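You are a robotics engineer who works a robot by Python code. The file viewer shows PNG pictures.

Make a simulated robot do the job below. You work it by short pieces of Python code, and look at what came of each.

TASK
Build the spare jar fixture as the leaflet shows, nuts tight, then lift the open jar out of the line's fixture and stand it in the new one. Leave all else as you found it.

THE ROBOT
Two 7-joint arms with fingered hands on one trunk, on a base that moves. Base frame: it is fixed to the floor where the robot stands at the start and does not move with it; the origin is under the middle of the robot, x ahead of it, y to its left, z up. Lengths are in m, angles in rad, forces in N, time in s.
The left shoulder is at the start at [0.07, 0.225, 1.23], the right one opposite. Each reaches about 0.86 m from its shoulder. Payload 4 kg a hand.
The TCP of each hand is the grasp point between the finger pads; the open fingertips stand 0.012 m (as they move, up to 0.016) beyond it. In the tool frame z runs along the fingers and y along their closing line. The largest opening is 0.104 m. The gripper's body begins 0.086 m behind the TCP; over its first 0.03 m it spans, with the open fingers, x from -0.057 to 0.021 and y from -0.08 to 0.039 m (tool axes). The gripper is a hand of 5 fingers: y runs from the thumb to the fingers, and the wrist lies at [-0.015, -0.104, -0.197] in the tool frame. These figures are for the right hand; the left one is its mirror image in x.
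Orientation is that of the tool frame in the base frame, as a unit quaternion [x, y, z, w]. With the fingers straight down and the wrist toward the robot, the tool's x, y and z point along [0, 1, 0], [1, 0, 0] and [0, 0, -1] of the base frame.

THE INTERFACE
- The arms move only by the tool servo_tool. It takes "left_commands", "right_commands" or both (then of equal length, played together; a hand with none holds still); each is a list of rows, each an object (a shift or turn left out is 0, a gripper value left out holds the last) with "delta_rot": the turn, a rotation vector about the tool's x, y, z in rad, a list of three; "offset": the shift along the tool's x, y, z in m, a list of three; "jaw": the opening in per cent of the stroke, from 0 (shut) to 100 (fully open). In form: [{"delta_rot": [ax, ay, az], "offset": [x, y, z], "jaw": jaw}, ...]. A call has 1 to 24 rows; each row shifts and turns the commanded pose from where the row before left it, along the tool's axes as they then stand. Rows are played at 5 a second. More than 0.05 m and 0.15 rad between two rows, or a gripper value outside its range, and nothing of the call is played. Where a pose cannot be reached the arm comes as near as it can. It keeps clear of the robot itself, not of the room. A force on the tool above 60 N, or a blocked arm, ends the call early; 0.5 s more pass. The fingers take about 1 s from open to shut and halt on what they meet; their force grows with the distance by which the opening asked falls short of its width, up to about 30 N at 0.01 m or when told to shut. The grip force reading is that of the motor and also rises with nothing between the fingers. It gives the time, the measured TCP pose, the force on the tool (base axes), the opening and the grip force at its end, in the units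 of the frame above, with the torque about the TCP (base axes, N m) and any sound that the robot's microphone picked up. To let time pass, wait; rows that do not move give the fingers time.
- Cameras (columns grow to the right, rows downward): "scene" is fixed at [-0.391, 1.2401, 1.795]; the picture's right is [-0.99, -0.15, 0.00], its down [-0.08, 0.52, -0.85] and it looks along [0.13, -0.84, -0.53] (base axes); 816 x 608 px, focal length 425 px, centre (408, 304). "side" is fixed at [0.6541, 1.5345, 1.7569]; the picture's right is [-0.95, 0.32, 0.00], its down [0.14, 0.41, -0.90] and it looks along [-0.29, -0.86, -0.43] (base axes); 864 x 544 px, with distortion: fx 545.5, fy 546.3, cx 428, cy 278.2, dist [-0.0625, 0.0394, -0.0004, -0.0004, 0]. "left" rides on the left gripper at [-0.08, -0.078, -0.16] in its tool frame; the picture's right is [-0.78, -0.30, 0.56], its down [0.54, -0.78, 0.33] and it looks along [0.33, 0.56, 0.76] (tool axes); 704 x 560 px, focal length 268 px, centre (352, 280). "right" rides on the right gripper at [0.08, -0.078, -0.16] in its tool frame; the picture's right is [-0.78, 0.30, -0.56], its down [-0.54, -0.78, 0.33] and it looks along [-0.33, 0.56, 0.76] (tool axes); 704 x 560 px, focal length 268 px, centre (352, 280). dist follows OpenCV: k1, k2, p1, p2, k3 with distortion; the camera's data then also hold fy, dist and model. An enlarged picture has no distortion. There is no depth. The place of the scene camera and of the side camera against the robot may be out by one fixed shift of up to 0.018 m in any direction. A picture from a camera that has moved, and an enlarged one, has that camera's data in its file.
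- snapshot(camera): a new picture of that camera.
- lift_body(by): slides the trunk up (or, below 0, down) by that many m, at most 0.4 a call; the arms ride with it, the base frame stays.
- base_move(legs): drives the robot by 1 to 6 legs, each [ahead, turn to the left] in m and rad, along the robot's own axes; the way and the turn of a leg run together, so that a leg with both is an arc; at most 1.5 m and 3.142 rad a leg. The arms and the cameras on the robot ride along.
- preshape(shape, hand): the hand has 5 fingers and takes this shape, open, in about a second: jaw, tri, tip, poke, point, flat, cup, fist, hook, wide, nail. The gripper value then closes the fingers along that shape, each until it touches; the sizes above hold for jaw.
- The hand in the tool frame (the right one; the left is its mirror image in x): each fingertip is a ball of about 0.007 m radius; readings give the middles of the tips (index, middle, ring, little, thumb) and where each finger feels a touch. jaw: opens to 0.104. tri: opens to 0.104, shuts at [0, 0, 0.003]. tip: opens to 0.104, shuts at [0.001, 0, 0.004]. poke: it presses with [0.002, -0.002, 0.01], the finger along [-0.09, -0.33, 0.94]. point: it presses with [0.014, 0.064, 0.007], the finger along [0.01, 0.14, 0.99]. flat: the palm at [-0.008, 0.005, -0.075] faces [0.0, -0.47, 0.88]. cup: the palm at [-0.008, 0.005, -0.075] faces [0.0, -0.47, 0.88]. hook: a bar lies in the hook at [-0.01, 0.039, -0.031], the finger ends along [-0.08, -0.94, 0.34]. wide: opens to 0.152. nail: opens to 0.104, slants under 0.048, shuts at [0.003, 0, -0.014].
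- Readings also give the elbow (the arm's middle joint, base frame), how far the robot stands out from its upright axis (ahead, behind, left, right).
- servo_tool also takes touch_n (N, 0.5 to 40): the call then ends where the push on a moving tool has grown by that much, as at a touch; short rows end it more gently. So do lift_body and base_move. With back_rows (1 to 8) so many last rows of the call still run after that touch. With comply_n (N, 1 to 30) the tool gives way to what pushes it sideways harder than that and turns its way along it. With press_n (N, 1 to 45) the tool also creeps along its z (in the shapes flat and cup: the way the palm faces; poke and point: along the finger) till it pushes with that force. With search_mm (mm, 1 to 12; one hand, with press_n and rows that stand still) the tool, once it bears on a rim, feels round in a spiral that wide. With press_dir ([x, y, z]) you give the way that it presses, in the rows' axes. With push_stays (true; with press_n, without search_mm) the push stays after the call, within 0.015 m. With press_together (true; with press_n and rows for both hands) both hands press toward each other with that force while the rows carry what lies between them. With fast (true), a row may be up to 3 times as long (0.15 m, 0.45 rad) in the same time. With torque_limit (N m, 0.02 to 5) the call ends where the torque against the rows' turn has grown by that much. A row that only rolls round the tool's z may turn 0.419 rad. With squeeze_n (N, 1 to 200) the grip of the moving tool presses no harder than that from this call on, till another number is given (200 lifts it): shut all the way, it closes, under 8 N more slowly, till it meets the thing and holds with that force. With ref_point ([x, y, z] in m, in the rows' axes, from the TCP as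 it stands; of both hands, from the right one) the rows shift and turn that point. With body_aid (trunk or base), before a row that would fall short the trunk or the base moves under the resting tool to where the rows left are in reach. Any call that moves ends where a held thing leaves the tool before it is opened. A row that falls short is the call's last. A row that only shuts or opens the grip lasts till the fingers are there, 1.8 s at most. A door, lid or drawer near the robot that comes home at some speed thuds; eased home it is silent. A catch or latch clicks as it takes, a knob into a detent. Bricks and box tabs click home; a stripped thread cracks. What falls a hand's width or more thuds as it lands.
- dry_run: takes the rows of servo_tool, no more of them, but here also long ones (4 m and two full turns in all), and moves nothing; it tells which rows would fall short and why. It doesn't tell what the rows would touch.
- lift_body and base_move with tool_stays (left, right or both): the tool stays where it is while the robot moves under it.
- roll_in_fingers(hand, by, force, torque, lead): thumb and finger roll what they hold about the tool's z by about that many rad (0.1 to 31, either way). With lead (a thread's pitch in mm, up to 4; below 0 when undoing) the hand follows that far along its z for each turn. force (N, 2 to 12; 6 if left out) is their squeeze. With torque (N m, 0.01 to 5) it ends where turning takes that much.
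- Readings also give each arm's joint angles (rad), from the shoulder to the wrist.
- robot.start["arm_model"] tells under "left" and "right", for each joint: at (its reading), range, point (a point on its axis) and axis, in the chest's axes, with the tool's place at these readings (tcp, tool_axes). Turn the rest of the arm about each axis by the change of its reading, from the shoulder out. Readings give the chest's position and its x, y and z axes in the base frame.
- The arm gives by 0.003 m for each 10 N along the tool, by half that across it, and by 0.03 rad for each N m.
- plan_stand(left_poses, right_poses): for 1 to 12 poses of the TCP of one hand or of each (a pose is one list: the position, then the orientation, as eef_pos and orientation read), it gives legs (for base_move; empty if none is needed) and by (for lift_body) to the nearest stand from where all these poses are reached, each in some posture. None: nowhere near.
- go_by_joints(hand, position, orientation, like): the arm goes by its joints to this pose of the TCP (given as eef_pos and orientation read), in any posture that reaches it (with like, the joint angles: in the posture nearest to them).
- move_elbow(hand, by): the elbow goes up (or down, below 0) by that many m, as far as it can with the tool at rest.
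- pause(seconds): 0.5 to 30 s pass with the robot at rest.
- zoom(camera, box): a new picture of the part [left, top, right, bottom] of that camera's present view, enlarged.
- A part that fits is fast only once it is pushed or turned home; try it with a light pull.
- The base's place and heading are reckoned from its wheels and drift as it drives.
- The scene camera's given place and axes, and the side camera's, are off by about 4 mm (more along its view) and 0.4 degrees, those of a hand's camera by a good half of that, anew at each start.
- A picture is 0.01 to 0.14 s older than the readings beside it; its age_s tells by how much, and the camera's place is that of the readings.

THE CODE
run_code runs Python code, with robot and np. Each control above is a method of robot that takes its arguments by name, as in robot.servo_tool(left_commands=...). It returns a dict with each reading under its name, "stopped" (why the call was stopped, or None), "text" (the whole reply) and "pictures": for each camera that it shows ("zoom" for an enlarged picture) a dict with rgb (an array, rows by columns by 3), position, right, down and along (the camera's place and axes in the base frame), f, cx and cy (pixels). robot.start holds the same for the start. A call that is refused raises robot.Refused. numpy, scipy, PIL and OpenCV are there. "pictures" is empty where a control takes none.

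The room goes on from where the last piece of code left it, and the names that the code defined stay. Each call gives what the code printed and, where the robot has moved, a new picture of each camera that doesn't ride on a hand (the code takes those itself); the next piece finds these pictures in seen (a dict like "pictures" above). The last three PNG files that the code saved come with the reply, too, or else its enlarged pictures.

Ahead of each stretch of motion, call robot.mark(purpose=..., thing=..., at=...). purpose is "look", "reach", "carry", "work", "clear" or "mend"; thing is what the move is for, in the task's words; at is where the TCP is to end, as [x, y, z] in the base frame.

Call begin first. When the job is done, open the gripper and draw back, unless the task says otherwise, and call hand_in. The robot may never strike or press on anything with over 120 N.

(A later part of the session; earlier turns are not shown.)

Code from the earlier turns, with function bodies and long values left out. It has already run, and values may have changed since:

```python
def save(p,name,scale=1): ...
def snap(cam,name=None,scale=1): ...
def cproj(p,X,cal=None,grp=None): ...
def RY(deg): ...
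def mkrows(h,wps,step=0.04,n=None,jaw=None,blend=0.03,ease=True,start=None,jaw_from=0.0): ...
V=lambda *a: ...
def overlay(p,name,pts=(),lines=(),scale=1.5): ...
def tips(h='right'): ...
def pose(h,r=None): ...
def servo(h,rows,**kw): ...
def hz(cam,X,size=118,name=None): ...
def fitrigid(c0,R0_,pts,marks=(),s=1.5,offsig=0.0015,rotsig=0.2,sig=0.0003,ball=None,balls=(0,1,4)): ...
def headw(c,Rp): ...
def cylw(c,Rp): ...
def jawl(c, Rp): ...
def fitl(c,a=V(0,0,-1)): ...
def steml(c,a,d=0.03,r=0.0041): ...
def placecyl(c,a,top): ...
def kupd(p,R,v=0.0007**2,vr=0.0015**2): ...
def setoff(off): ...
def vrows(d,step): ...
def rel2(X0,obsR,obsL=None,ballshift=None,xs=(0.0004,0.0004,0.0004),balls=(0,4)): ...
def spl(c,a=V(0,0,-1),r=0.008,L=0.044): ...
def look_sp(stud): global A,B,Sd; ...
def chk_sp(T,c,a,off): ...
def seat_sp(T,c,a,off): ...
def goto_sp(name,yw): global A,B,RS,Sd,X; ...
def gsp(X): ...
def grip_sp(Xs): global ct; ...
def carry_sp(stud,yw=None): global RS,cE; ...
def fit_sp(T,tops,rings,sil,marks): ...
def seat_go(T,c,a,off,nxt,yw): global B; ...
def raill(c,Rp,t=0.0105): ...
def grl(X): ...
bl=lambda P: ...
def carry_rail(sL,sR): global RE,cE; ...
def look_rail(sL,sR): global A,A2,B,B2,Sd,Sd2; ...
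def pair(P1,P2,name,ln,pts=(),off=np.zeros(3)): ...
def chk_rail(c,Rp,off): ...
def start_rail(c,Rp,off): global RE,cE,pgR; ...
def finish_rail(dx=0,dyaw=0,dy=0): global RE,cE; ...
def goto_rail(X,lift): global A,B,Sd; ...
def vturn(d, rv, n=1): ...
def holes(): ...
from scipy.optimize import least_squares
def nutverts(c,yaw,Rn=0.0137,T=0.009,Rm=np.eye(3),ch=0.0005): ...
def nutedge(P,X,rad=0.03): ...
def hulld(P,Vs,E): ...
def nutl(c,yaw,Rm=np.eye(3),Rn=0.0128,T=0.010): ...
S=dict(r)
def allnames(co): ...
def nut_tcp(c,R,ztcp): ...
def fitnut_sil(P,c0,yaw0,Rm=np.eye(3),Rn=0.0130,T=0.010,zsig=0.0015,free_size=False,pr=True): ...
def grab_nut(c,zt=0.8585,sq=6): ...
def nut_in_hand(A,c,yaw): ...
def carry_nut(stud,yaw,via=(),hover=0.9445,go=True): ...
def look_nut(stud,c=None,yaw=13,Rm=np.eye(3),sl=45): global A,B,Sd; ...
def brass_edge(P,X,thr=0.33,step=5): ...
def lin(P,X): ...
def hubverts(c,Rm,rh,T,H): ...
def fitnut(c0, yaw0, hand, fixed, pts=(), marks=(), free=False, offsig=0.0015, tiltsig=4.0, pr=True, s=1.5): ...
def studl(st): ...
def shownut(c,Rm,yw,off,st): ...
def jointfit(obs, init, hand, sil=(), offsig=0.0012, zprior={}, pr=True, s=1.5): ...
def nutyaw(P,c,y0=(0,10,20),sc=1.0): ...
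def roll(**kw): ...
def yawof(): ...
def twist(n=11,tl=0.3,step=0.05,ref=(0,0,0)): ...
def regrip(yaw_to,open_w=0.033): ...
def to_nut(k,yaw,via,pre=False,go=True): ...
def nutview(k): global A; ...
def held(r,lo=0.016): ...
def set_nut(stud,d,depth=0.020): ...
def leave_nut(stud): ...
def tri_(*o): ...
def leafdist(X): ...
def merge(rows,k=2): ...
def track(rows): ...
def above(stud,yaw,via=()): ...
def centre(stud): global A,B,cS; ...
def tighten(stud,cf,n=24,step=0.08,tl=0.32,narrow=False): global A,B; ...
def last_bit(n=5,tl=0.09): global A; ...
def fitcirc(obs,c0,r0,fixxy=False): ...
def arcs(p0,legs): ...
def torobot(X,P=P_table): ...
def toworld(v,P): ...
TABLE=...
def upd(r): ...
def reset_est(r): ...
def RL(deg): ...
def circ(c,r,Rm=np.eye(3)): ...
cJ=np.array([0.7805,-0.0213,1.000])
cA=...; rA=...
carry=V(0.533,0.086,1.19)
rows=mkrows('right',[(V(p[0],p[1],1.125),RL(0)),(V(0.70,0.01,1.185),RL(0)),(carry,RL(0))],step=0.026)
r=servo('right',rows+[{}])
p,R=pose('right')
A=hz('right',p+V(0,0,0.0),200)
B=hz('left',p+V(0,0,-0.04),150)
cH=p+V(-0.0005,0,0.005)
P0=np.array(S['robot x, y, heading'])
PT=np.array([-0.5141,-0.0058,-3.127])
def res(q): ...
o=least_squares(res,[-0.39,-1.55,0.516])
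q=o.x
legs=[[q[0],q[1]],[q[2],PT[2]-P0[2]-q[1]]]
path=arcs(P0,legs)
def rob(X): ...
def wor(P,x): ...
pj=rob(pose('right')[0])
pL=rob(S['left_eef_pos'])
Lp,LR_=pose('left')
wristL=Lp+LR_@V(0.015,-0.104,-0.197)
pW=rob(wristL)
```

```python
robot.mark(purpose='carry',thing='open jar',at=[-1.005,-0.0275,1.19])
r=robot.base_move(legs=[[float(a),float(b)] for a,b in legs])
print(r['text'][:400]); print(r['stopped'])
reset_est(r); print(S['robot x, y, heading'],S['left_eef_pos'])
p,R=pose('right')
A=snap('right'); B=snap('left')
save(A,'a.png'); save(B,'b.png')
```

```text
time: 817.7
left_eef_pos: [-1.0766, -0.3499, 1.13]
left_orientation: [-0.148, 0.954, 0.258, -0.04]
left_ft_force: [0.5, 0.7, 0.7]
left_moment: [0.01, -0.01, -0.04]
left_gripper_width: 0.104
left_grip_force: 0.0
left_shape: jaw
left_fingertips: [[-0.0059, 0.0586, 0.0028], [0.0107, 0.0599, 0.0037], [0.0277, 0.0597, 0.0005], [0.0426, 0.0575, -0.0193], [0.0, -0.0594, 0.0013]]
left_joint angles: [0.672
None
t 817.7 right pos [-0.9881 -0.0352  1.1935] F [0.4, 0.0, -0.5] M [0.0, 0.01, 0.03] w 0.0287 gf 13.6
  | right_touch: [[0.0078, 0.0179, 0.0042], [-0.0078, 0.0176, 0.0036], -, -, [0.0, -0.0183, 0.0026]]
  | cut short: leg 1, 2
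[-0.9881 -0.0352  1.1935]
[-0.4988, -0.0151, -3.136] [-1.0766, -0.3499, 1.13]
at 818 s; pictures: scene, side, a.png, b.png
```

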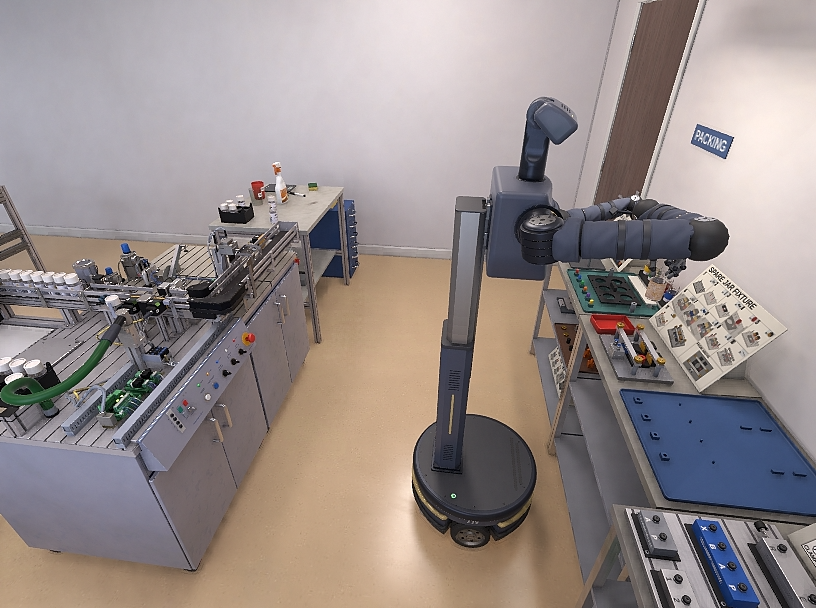

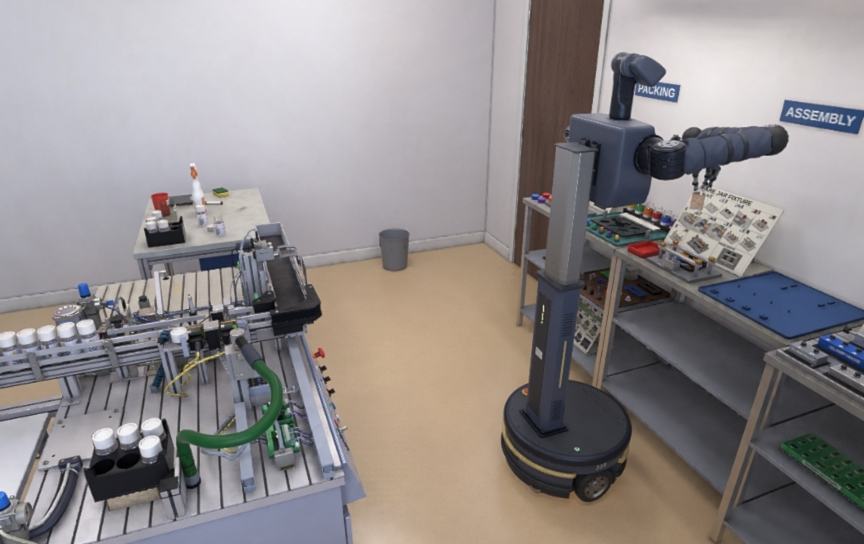

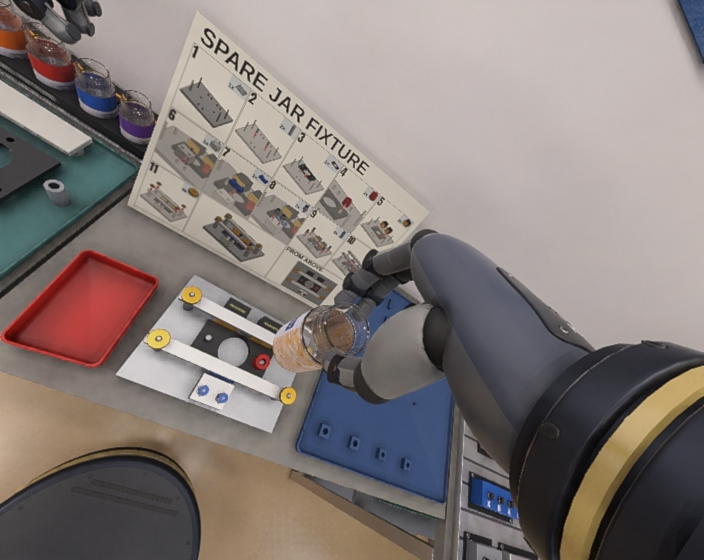

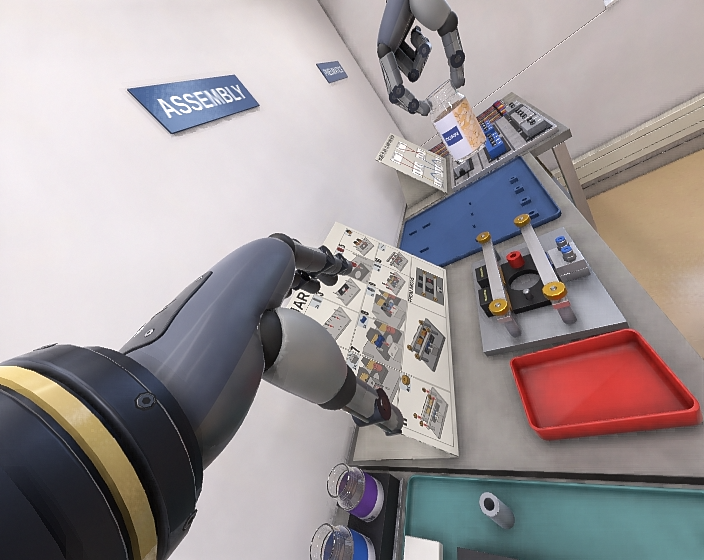

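```python
ST0={'FL':V(-0.9695,-0.1249,0.9263),'FR':V(-0.9706,0.0705,0.9263),'BL':V(-1.0394,-0.1254,0.9263),'BR':V(-1.0404,0.0704,0.9263)}
H0=V(-1.005,-0.0275,0.868)
A=hz('right',H0+V(0,0,0.03),200); B=hz('left',H0+V(0,0,0.03),190)
ln=[circ(H0,0.02475)]
overlay(A,'a.png',lines=ln,pts=list(ST0.values())); overlay(B,'b.png',lines=ln,pts=list(ST0.values()))
for k,v in ST0.items(): print(k,np.round(cproj(A,v)*1.5),np.round(cproj(B,v)*1.5))
```

```text
FL [139. 366.] [707. 511.]
FR [788. 665.] [553. 157.]
BL [304. 137.] [415. 606.]
BR [875. 444.] [348. 252.]
at 818 s; pictures: a.png, b.png
```

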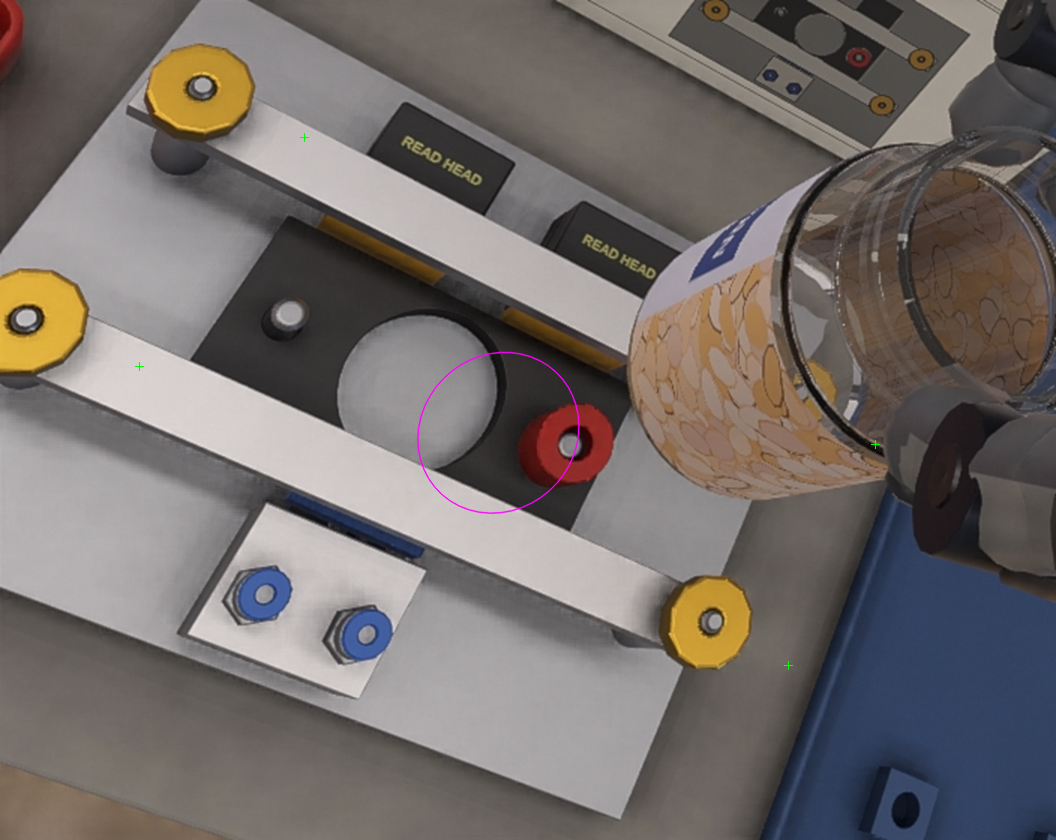

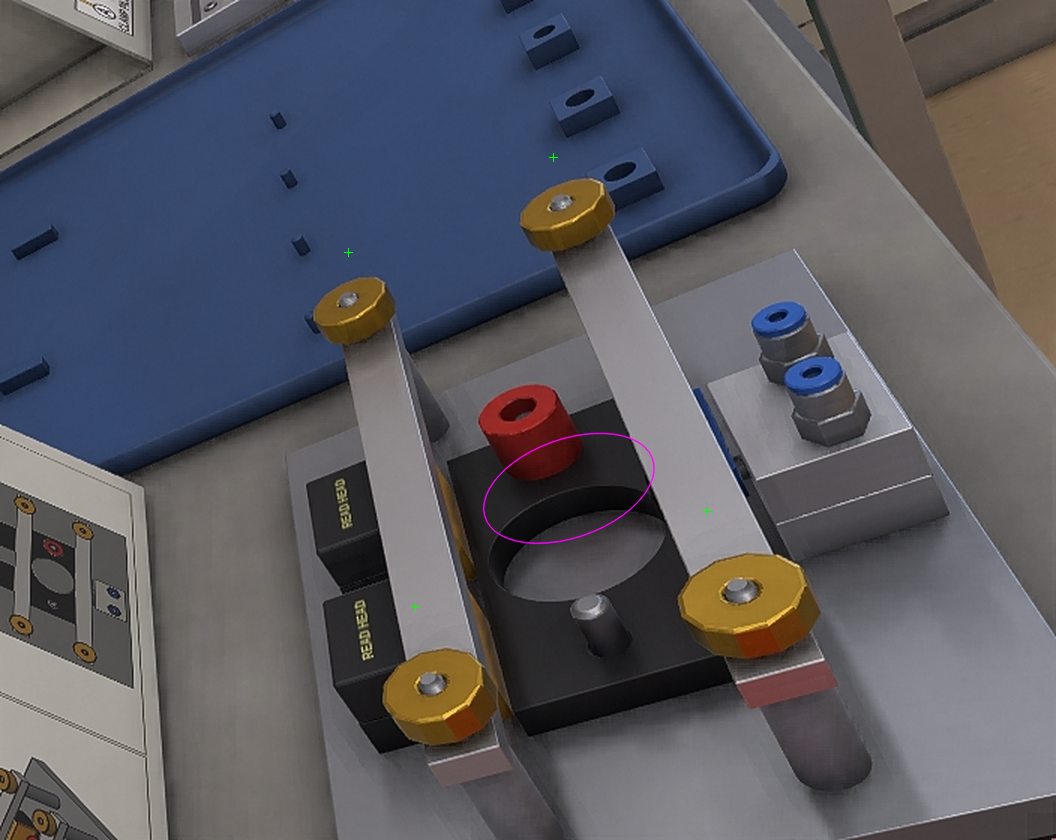

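```python
def xf(q,X):
    c,s=np.cos(q[3]),np.sin(q[3]); Rz=np.array([[c,-s,0],[s,c,0],[0,0,1]])
    return (np.array(X)-H0)@Rz.T+H0+np.array(q[:3])
def fitfix(obs,q0=np.zeros(4),zs=0.003):
    def res(w):
        q=q0+w*1e-3; out=[]
        for k,P,u,v in obs: out+=list(np.array(cproj(P,xf(q,ST0[k]))[:2])*1.5-[u,v])
        out.append(q[2]/zs)
        return np.array(out)
    o=least_squares(res,np.zeros(4),jac=lambda w:np.array([(res(w+e*0.05)-res(w-e*0.05))/0.1 for e in np.eye(4)]).T)
    return q0+o.x*1e-3,np.round(o.fun,1)
oA=[('FL',A,25,318),('FR',A,713,622),('BL',A,202,86)]
oB=[('FL',B,740,587),('FR',B,560,201),('BL',B,430,681),('BR',B,347,299)]
for o in (oA,oB,oA+oB): print(fitfix(o))
qF=fitfix(oA)[0]; print(xf(qF,H0))
Lp,LR_=pose('left')
inv=lambda X:xf(np.r_[0,0,0,-qF[3]],np.array(X)-qF[:3])
print('left TCP in old frame after lowering',inv(Lp-V(0,0,0.15)),'tips',np.round(inv(tips('left')-V(0,0,0.15)),3))
print(yawof(pose('right')[1]), S['right joints allow a turn about the tool\'s z of'], S['right_elbow'])
```

```text
(array([-0.0003, -0.0281,  0.0009,  0.0147]), array([ 0.3,  0.2, -0.2,  0.1, -0.2, -0.3,  0.3]))
(array([-0.0015, -0.0285, -0.0006,  0.0162]), array([-0.2, -0. , -0.1,  0.3,  0.4,  0.4, -0. , -0.8, -0.2]))
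(array([-0.0011, -0.0282, -0.0008,  0.0159]), array([ 2.1, -1.5, -1. , -3.4,  0.4, -1.1,  1.4, -0.8,  1.3, -0.3,  1.9, -0.5,  1.3, -1.4, -0.3]))
[-1.0053 -0.0556  0.8689]
left TCP in old frame after lowering [-1.0807 -0.3207  0.9791] tips [[-1.09  -0.269  1.006]
 [-1.106 -0.272  1.006]
 [-1.122 -0.279  1.009]
 [-1.133 -0.295  1.025]
 [-1.066 -0.369  0.948]]
Traceback (most recent call last):
  File "code259", line 20, in <module>
    print(yawof(pose('right')[1]), S['right joints allow a turn about the tool\'s z of'], S['right_elbow'])
          ~~~~~^^^^^^^^^^^^^^^^^^
TypeError: yawof() takes 0 positional arguments but 1 was given
at 818 s; pictures: none, as the robot has not moved
```

```python
AF,BF=A,B
Hn=xf(qF,H0)
p,R=pose('right'); print(p,np.round(R,4), yawof(), S['right joints allow a turn about the tool\'s z of'], S['right_elbow'])
rows=mkrows('right',[(V(Hn[0],Hn[1],1.02),R),(V(Hn[0],Hn[1],0.938),R)],step=0.03)
print(robot.dry_run(right_commands=rows)['text'][:500])
cH=p+R@V(0,-0.0003,-0.005)
A=hz('right',p+V(0,0,-0.025),170); B=hz('left',p+V(0,0,-0.04),130)
ln=[circ(cH,rA),circ(cH-V(0,0,0.026),0.0235),circ(cH-V(0,0,0.090),0.0235)]
overlay(A,'a.png',lines=ln); overlay(B,'b.png',lines=ln)
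```

```text
Traceback (most recent call last):
  File "code260", line 4, in <module>
    p,R=pose('right'); print(p,np.round(R,4), yawof(), S['right joints allow a turn about the tool\'s z of'], S['right_elbow'])
                                                       ~^^^^^^^^^^^^^^^^^^^^^^^^^^^^^^^^^^^^^^^^^^^^^^^^^^^^
KeyError: "right joints allow a turn about the tool's z of"
at 818 s; pictures: none, as the robot has not moved
```

```python
p,R=pose('right'); print(p,np.round(R,4), yawof(), S['right_elbow'])
rows=mkrows('right',[(V(Hn[0],Hn[1],1.02),R),(V(Hn[0],Hn[1],0.938),R)],step=0.03)
print(robot.dry_run(right_commands=rows)['text'][:500])
cH=p+R@V(0,-0.0003,-0.005)
A=hz('right',p+V(0,0,-0.025),170); B=hz('left',p+V(0,0,-0.04),130)
ln=[circ(cH,rA),circ(cH-V(0,0,0.026),0.0235),circ(cH-V(0,0,0.090),0.0235)]
overlay(A,'a.png',lines=ln); overlay(B,'b.png',lines=ln)
```

```text
[-0.9881 -0.0352  1.1935] [[ 0.0093 -1.      0.0009]
 [-1.     -0.0093 -0.0013]
 [ 0.0013 -0.0009 -1.    ]] 0.5311560009979814 [-0.8854, 0.2896, 1.4412]
every row is in reach
right fingertips at the last pose, as now bent (base frame): [[-1.026, -0.064, 0.934], [-1.025, -0.047, 0.934], [-1.0, -0.031, 1.004], [-0.999, -0.019, 1.009], [-0.981, -0.055, 0.935]]
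at 818 s; pictures: scene, side, a.png, b.png
```

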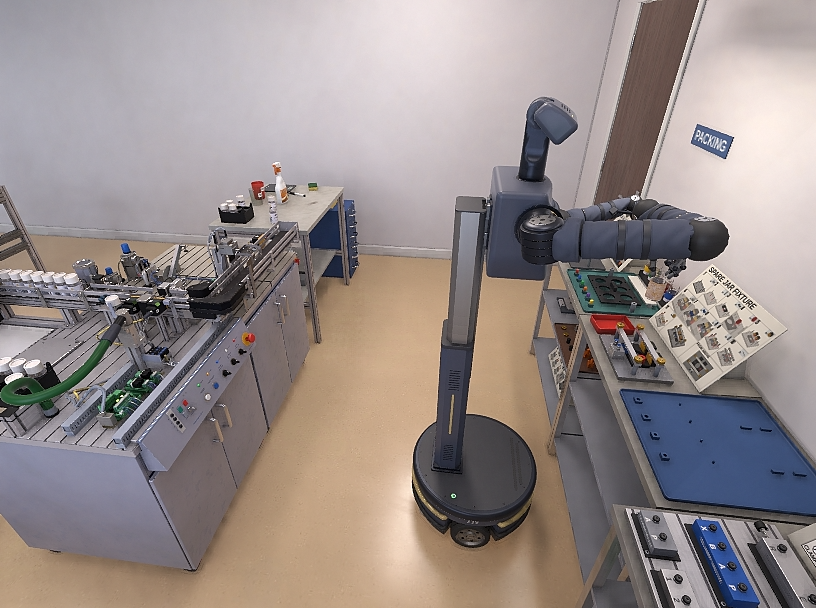

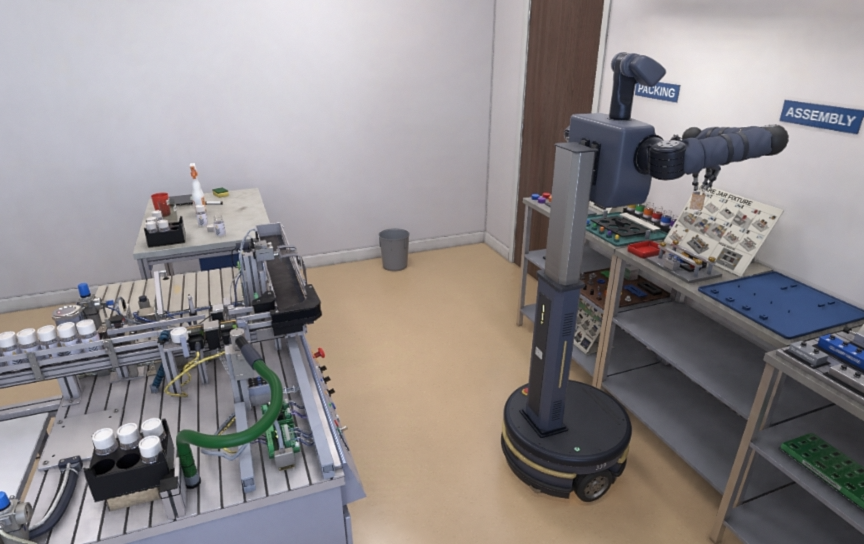

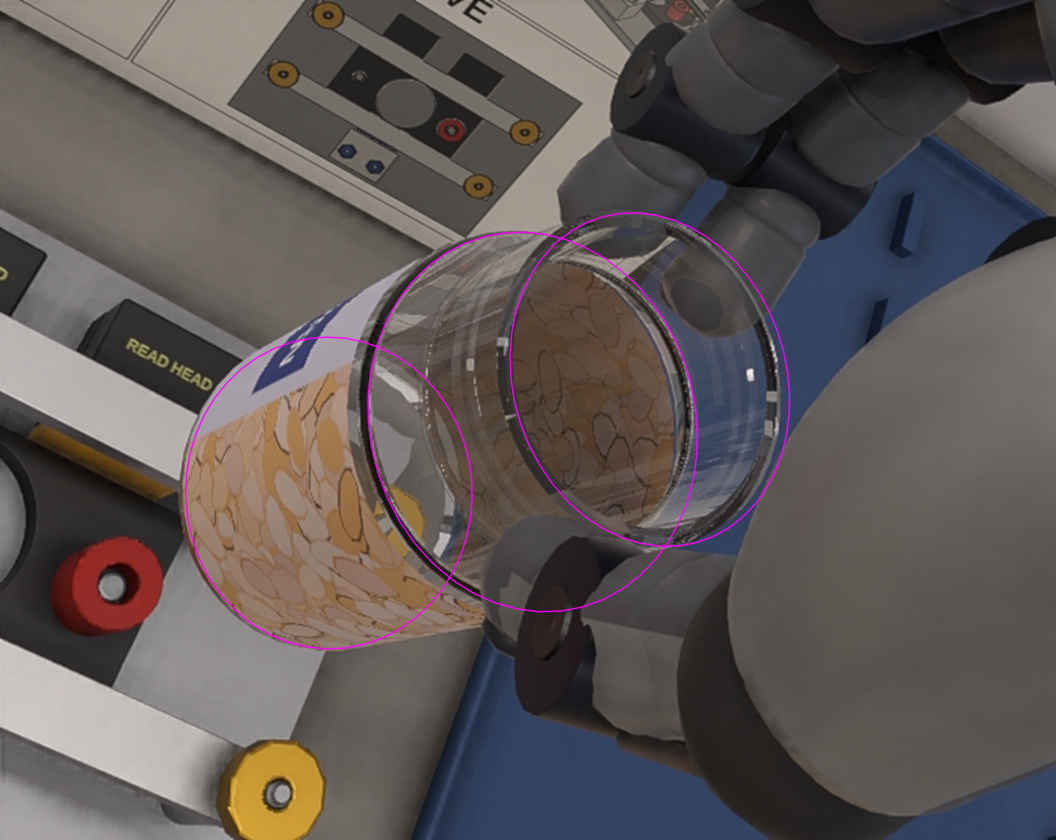

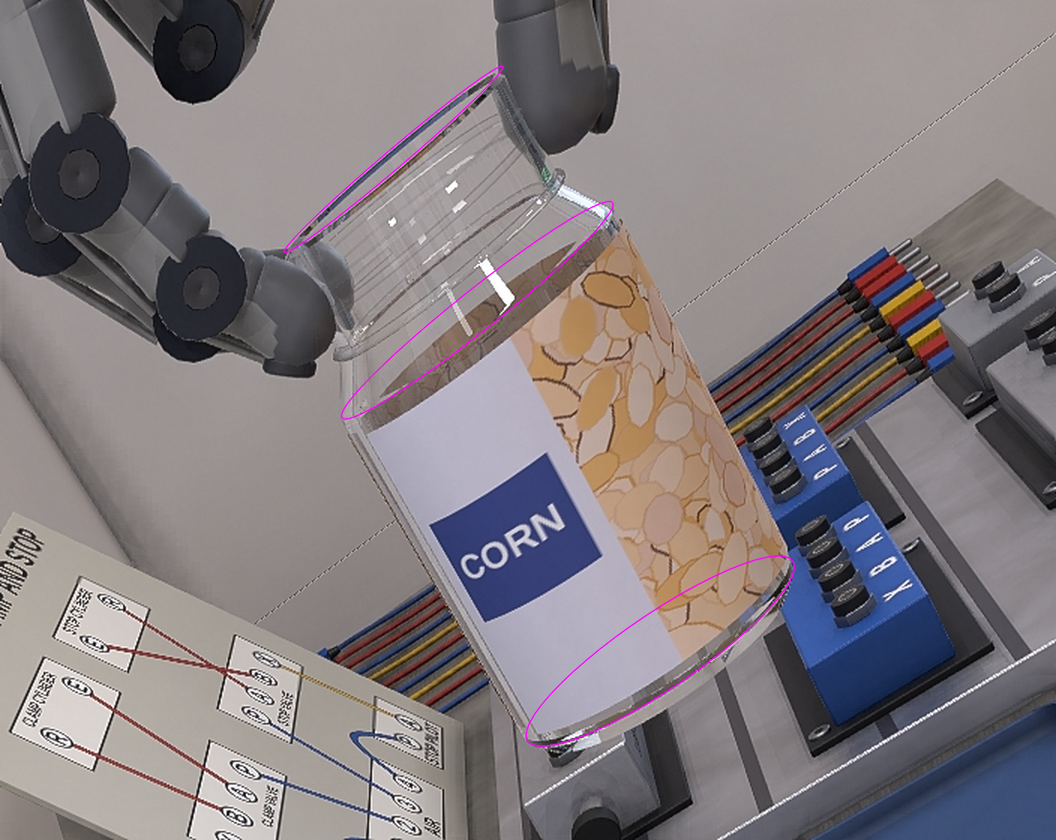

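```python
Rv=RY(0.5)
hov=V(Hn[0],Hn[1],1.007)
robot.mark(purpose='carry',thing='open jar',at=[float(Hn[0]),float(Hn[1]),0.944])
rows=mkrows('right',[(V(Hn[0],Hn[1],1.07),Rv),(hov,Rv)],step=0.025)
print(len(rows))
r=servo('right',rows+[{},{}])
p,R=pose('right'); print(np.round(R,4))
def jarlines(p,R,db=np.zeros(3)):
    ax=R[:,2]; return [circ(p-ax*0.004,rA),circ(p+ax*0.0875+db,0.0238)]
def fixlines(q):
    return [xf(q,circ(H0,0.02475))]
A=hz('right',V(Hn[0],Hn[1],0.91),330); B=hz('left',V(Hn[0],Hn[1],0.91),190)
pts=[xf(qF,v) for v in ST0.values()]
overlay(A,'a.png',lines=jarlines(p,R)+fixlines(qF),pts=pts); overlay(B,'b.png',lines=jarlines(p,R)+fixlines(qF),pts=pts)
for k,v in ST0.items(): print(k,np.round(cproj(A,xf(qF,v))*1.5),np.round(cproj(B,xf(qF,v))*1.5))
```

```text
10
t 820.2 right pos [-1.0057 -0.0561  1.0063] F [-0.06, -0.23, -0.74] M [0.03, 0.0, 0.01] w 0.0287 gf 14.1
  | right_touch: [[0.0085, 0.018, 0.0037], [-0.0069, 0.0169, 0.0039], -, -, [-0.0001, -0.0179, 0.0032]]
[[ 0.0097 -1.     -0.    ]
 [-1.     -0.0097 -0.001 ]
 [ 0.001   0.     -1.    ]]
FL [138. 364.] [741. 553.]
FR [771. 654.] [562. 168.]
BL [303. 141.] [431. 648.]
BR [821. 444.] [348. 266.]
at 820 s; pictures: scene, side, a.png, b.png
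```

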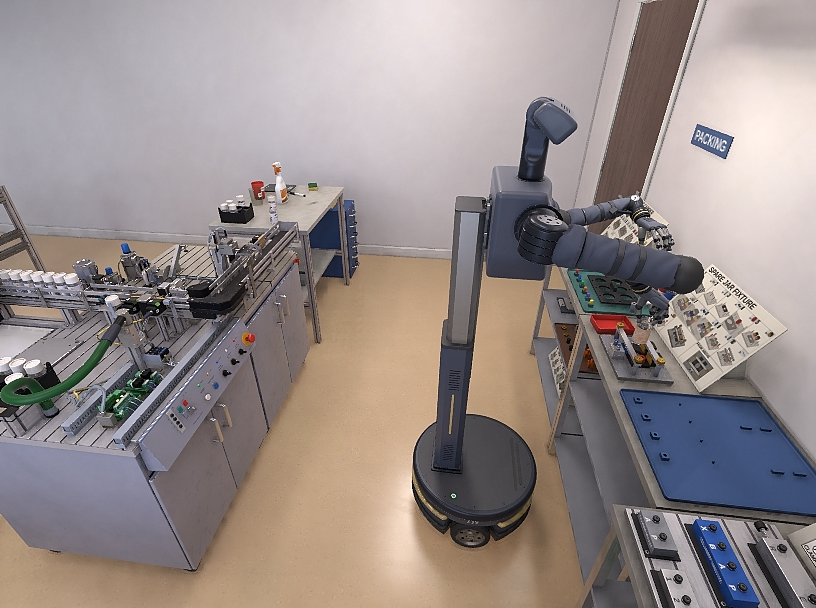

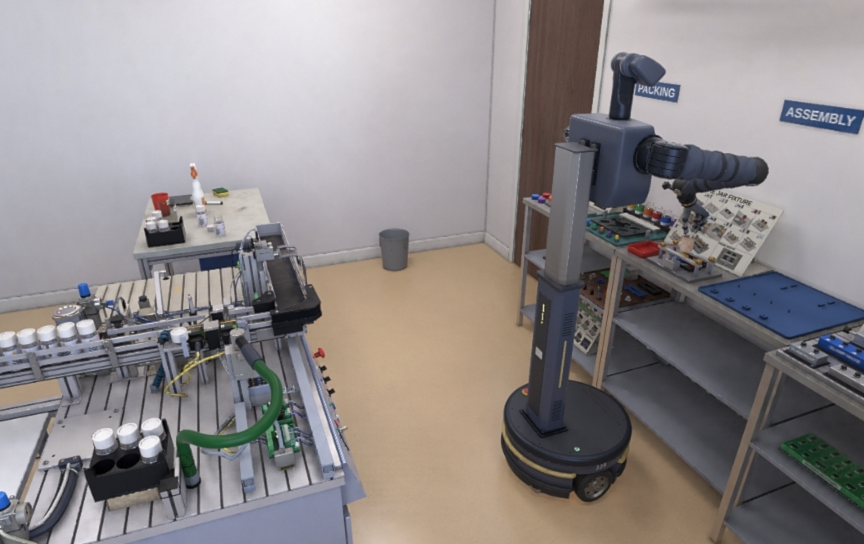

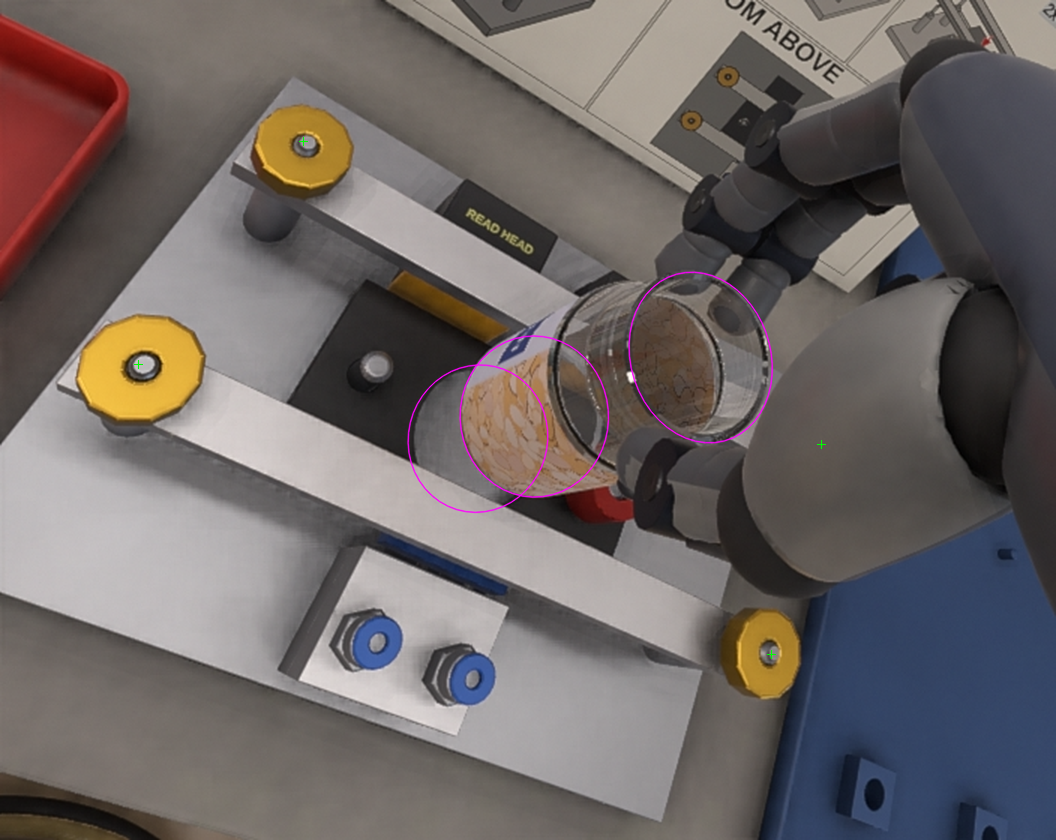

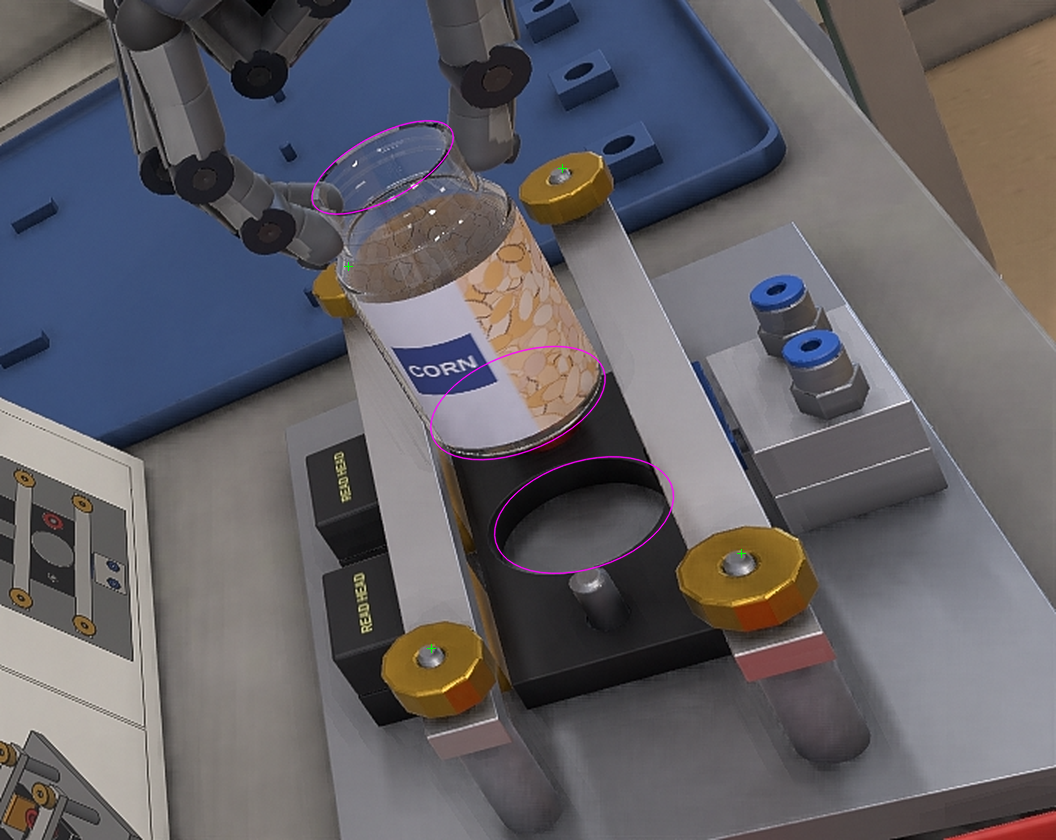

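```python
oA=[('FL',A,146,364),('FR',A,771,653),('BL',A,306,144)]
oB=[('FL',B,739,561),('FR',B,560,174),('BL',B,430,654)]
qA,eA=fitfix(oA,qF); qB,eB=fitfix(oB,qF); print(qA,eA,qB,eB)
print('hole by right',xf(qA,H0),'by left',xf(qB,H0),'tcp',p)
A2=hz('right',V(Hn[0],Hn[1],0.895),125); B2=hz('left',V(Hn[0],Hn[1],0.897),90)
def rails(q):
    return [xf(q,np.array([[H0[0]+s*0.026,H0[1]-0.08,0.9107],[H0[0]+s*0.026,H0[1]+0.08,0.9107]])) for s in (-1,1)]
overlay(A2,'a.png',lines=jarlines(p,R)+fixlines(qA)+rails(qA)); overlay(B2,'b.png',lines=jarlines(p,R)+fixlines(qB)+rails(qB))
```

```text
[-0.0011 -0.0269 -0.0012  0.0146] [-1.1  0.6 -0.2 -0.5  1.5 -0.2 -0.4] [-0.0013 -0.0289 -0.0005  0.0149] [ 0.1 -0.6  0.2  0.2 -0.3  0.5 -0.2]
hole by right [-1.0061 -0.0544  0.8668] by left [-1.0063 -0.0564  0.8675] tcp [-1.0057 -0.0561  1.0063]
at 820 s; pictures: a.png, b.png
```

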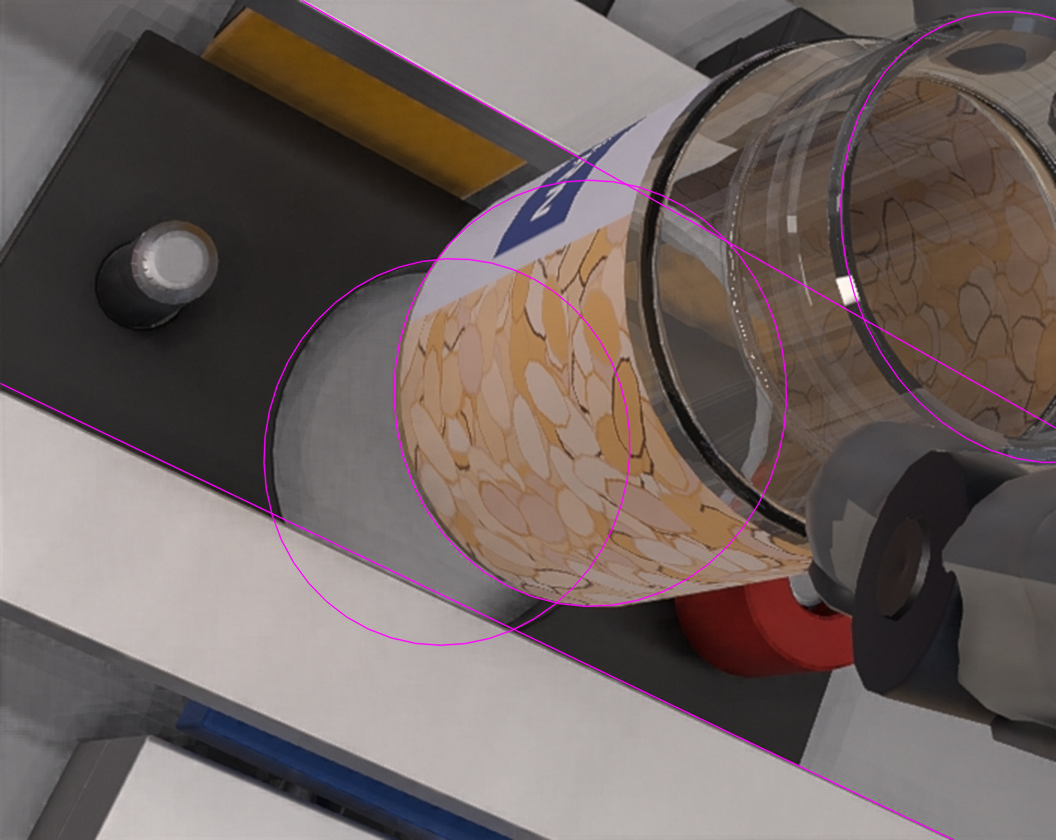

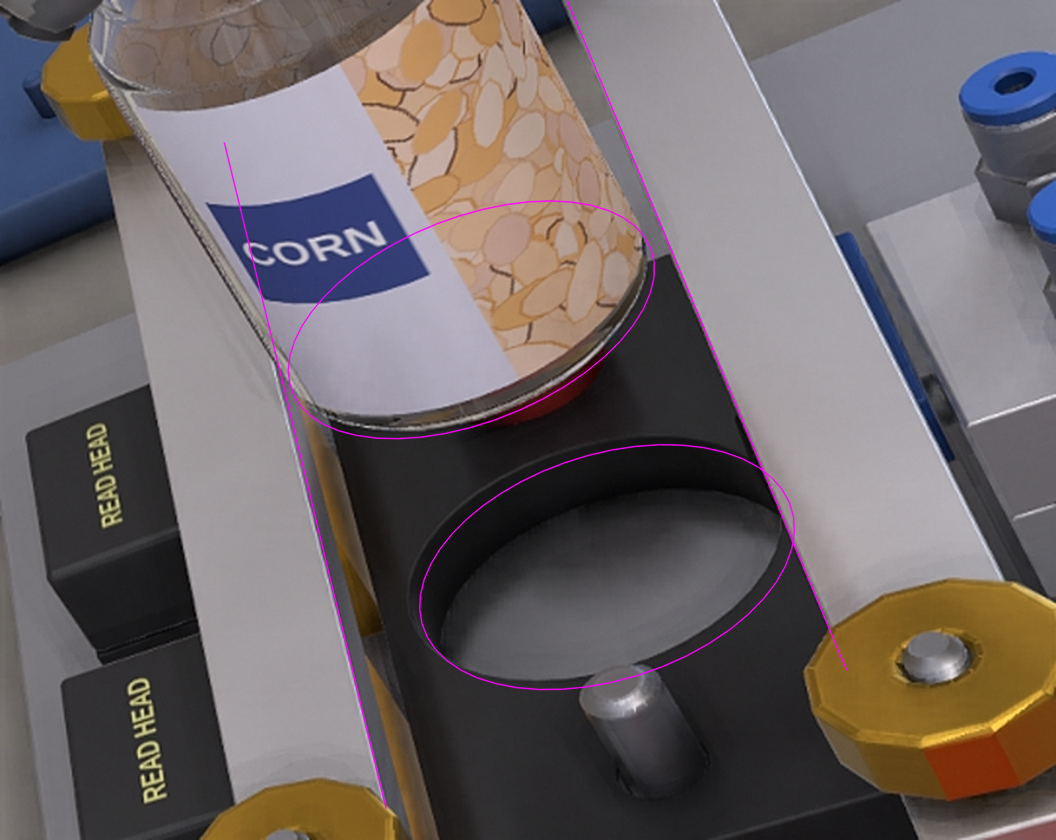

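```python
from scipy.interpolate import splprep,splev
def cres(P,c,rad,pts):
    uv=np.array([cproj(P,x)[:2] for x in circ(c,rad)])*1.5
    tck,_=splprep(uv.T,s=0,per=1); d=np.array(splev(np.linspace(0,1,2000),tck)).T; t=np.array(splev(np.linspace(0,1,2000),tck,der=1)).T; m=d.mean(0); out=[]
    for w in pts:
        i=np.linalg.norm(d-w,axis=1).argmin(); n=np.array([t[i,1],-t[i,0]]); n/=np.linalg.norm(n)
        if n@(d[i]-m)<0:n=-n
        out.append(n@(np.array(w)-d[i]))
    return out
qAF=fitfix([('FL',AF,25,318),('FR',AF,713,622),('BL',AF,202,86)])[0]
obsH=[(B2,qB,0,[(409,590),(500,470),(600,440),(660,436),(730,446),(440,650),(500,677),(560,681),(700,645),(760,585)],8),
      (B2,qB,1,[(445,620),(480,555),(560,508),(650,489),(740,497)],8),
      (A2,qA,0,[(272,460),(280,400),(278,510),(510,625)],8),
      (A2,qA,1,[(420,272)],8),
      (AF,qAF,0,[(338,395),(345,360),(342,420),(505,385),(480,325),(420,309)],3.4),
      (AF,qAF,1,[(470,330),(497,380),(490,425),(465,455)],3.4)]
def res(w):
    out=[]
    for P,q,lev,pts,sc in obsH:
        c=H0+np.array([w[0],w[1],w[2] if lev==0 else w[3]-11.3])*1e-3
        out+=[e/sc for e in cres(P,xf(q,c),0.02475+w[4]*1e-3,pts)]
    return np.array(out+[w[3]*0.3])
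o=least_squares(res,np.zeros(5),jac=lambda w:np.array([(res(w+e*0.1)-res(w-e*0.1))/0.2 for e in np.eye(5)]).T,max_nfev=12)
print(np.round(o.x,2),np.round(o.fun,1)); wH=o.x
Hc=H0+np.array([wH[0],wH[1],wH[2]])*1e-3
print('hole right',xf(qA,Hc),'left',xf(qB,Hc))
lnA=[xf(qA,circ(Hc,0.02475+wH[4]*1e-3)),xf(qA,circ(Hc-V(0,0,0.0113+(wH[2]-wH[3])*1e-3),0.02475+wH[4]*1e-3))]
lnB=[xf(qB,circ(Hc,0.02475+wH[4]*1e-3))]
overlay(A2,'a.png',lines=lnA); overlay(B2,'b.png',lines=lnB)
```

```text
[-0.56  0.63  1.51  1.91  0.07] [ 0.2  1.1  0.2 -0.   0.3 -0.4 -0.1  0.1  1.2  0.2 -0.3  0.7  0.4 -0.2 -0.5  0.1  0.   0.3 -0.8 -0.3 -0.4  0.1 -0.4 -0.6  0.2 -0.1 -0.  -0.2  0.3
  0.3  0.6]
hole right [-1.0067 -0.0537  0.8683] left [-1.0069 -0.0557  0.869 ]
at 820 s; pictures: a.png, b.png
```

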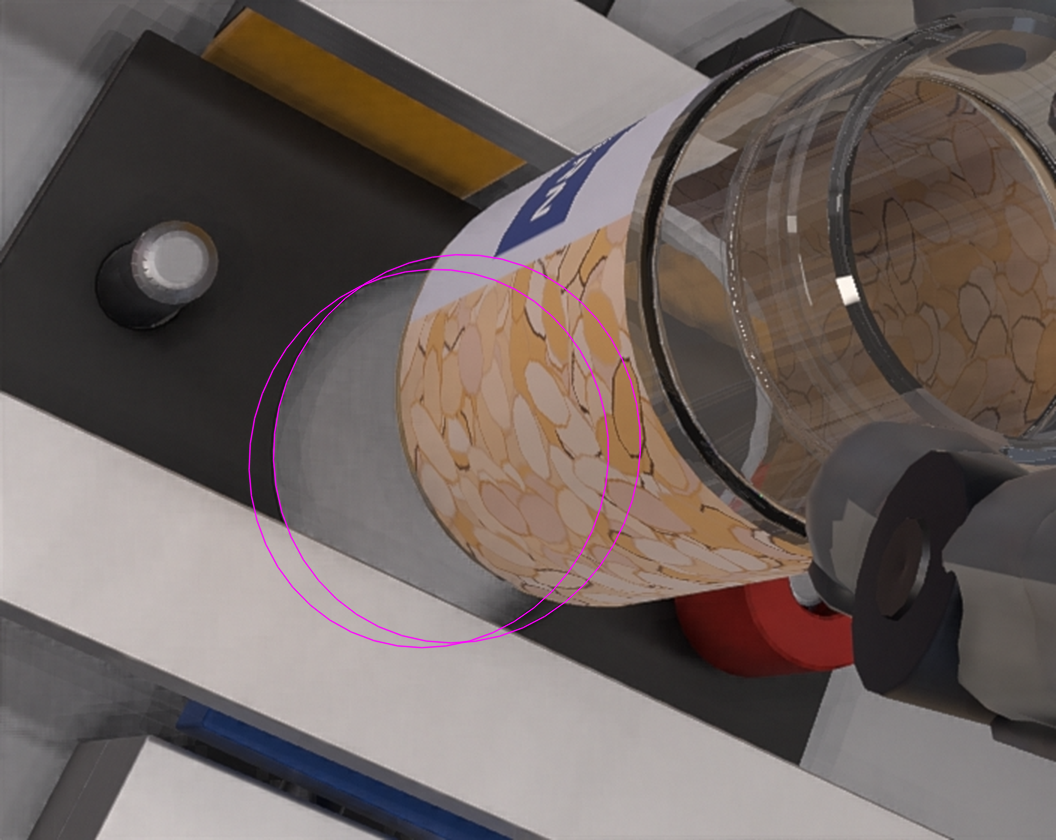

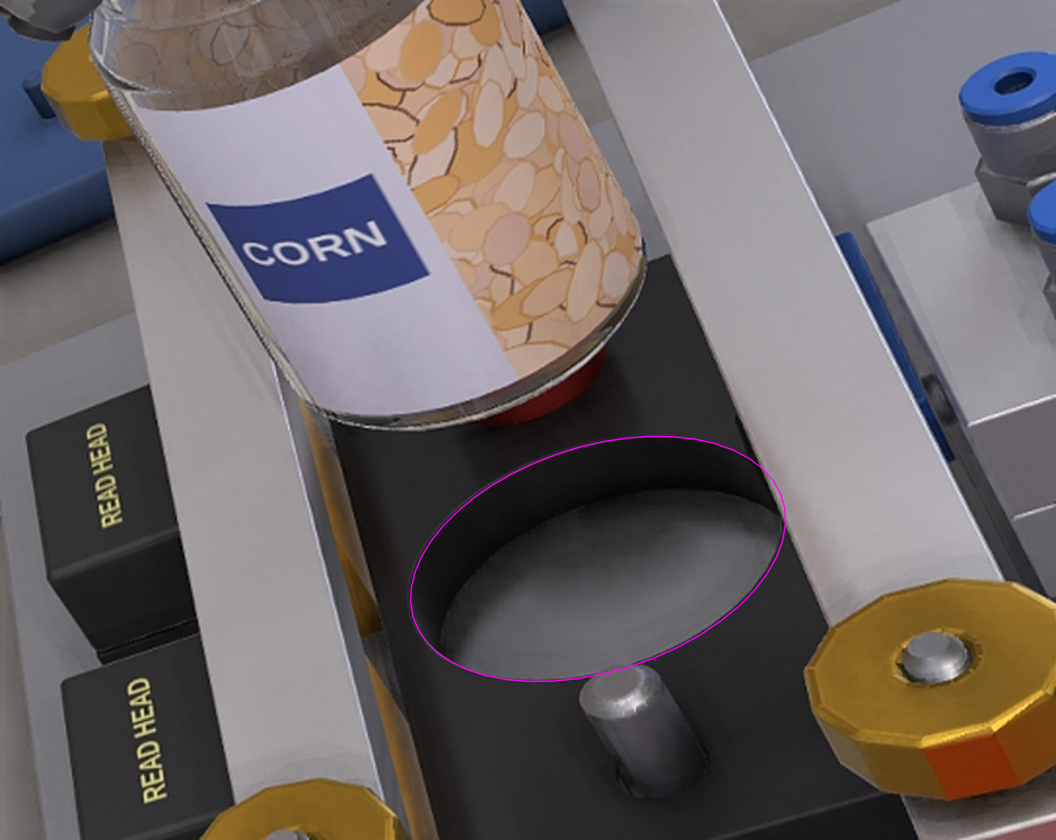

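```python
p,R=pose('right'); p_h=p.copy()
rows=vrows(V(-0.0009,0.0022,-0.004),0.005)+vrows(V(0,0,-0.041),0.005)
r=servo('right',rows+[{}],touch_n=3)
print(r['stopped'])
p,R=pose('right')
A=hz('right',V(Hn[0],Hn[1],0.90),420); 
A2=hz('right',V(Hn[0],Hn[1],0.878),125); B2=hz('left',V(Hn[0],Hn[1],0.878),90)
overlay(A2,'a.png',lines=jarlines(p,R)+lnA[:1]); overlay(B2,'b.png',lines=jarlines(p,R)+lnB)
```

```text
t 822.8 right pos [-1.0064 -0.054   0.9604] F [-0.5, 0.7, -0.7] M [0.0, -0.02, -0.02] w 0.0287 gf 13.7
  | right_touch: [[0.008, 0.0186, 0.004], [-0.0076, 0.0168, 0.0044], -, -, [-0.0002, -0.0186, 0.0024]]
None
at 823 s; pictures: scene, side, a.png, b.png
```

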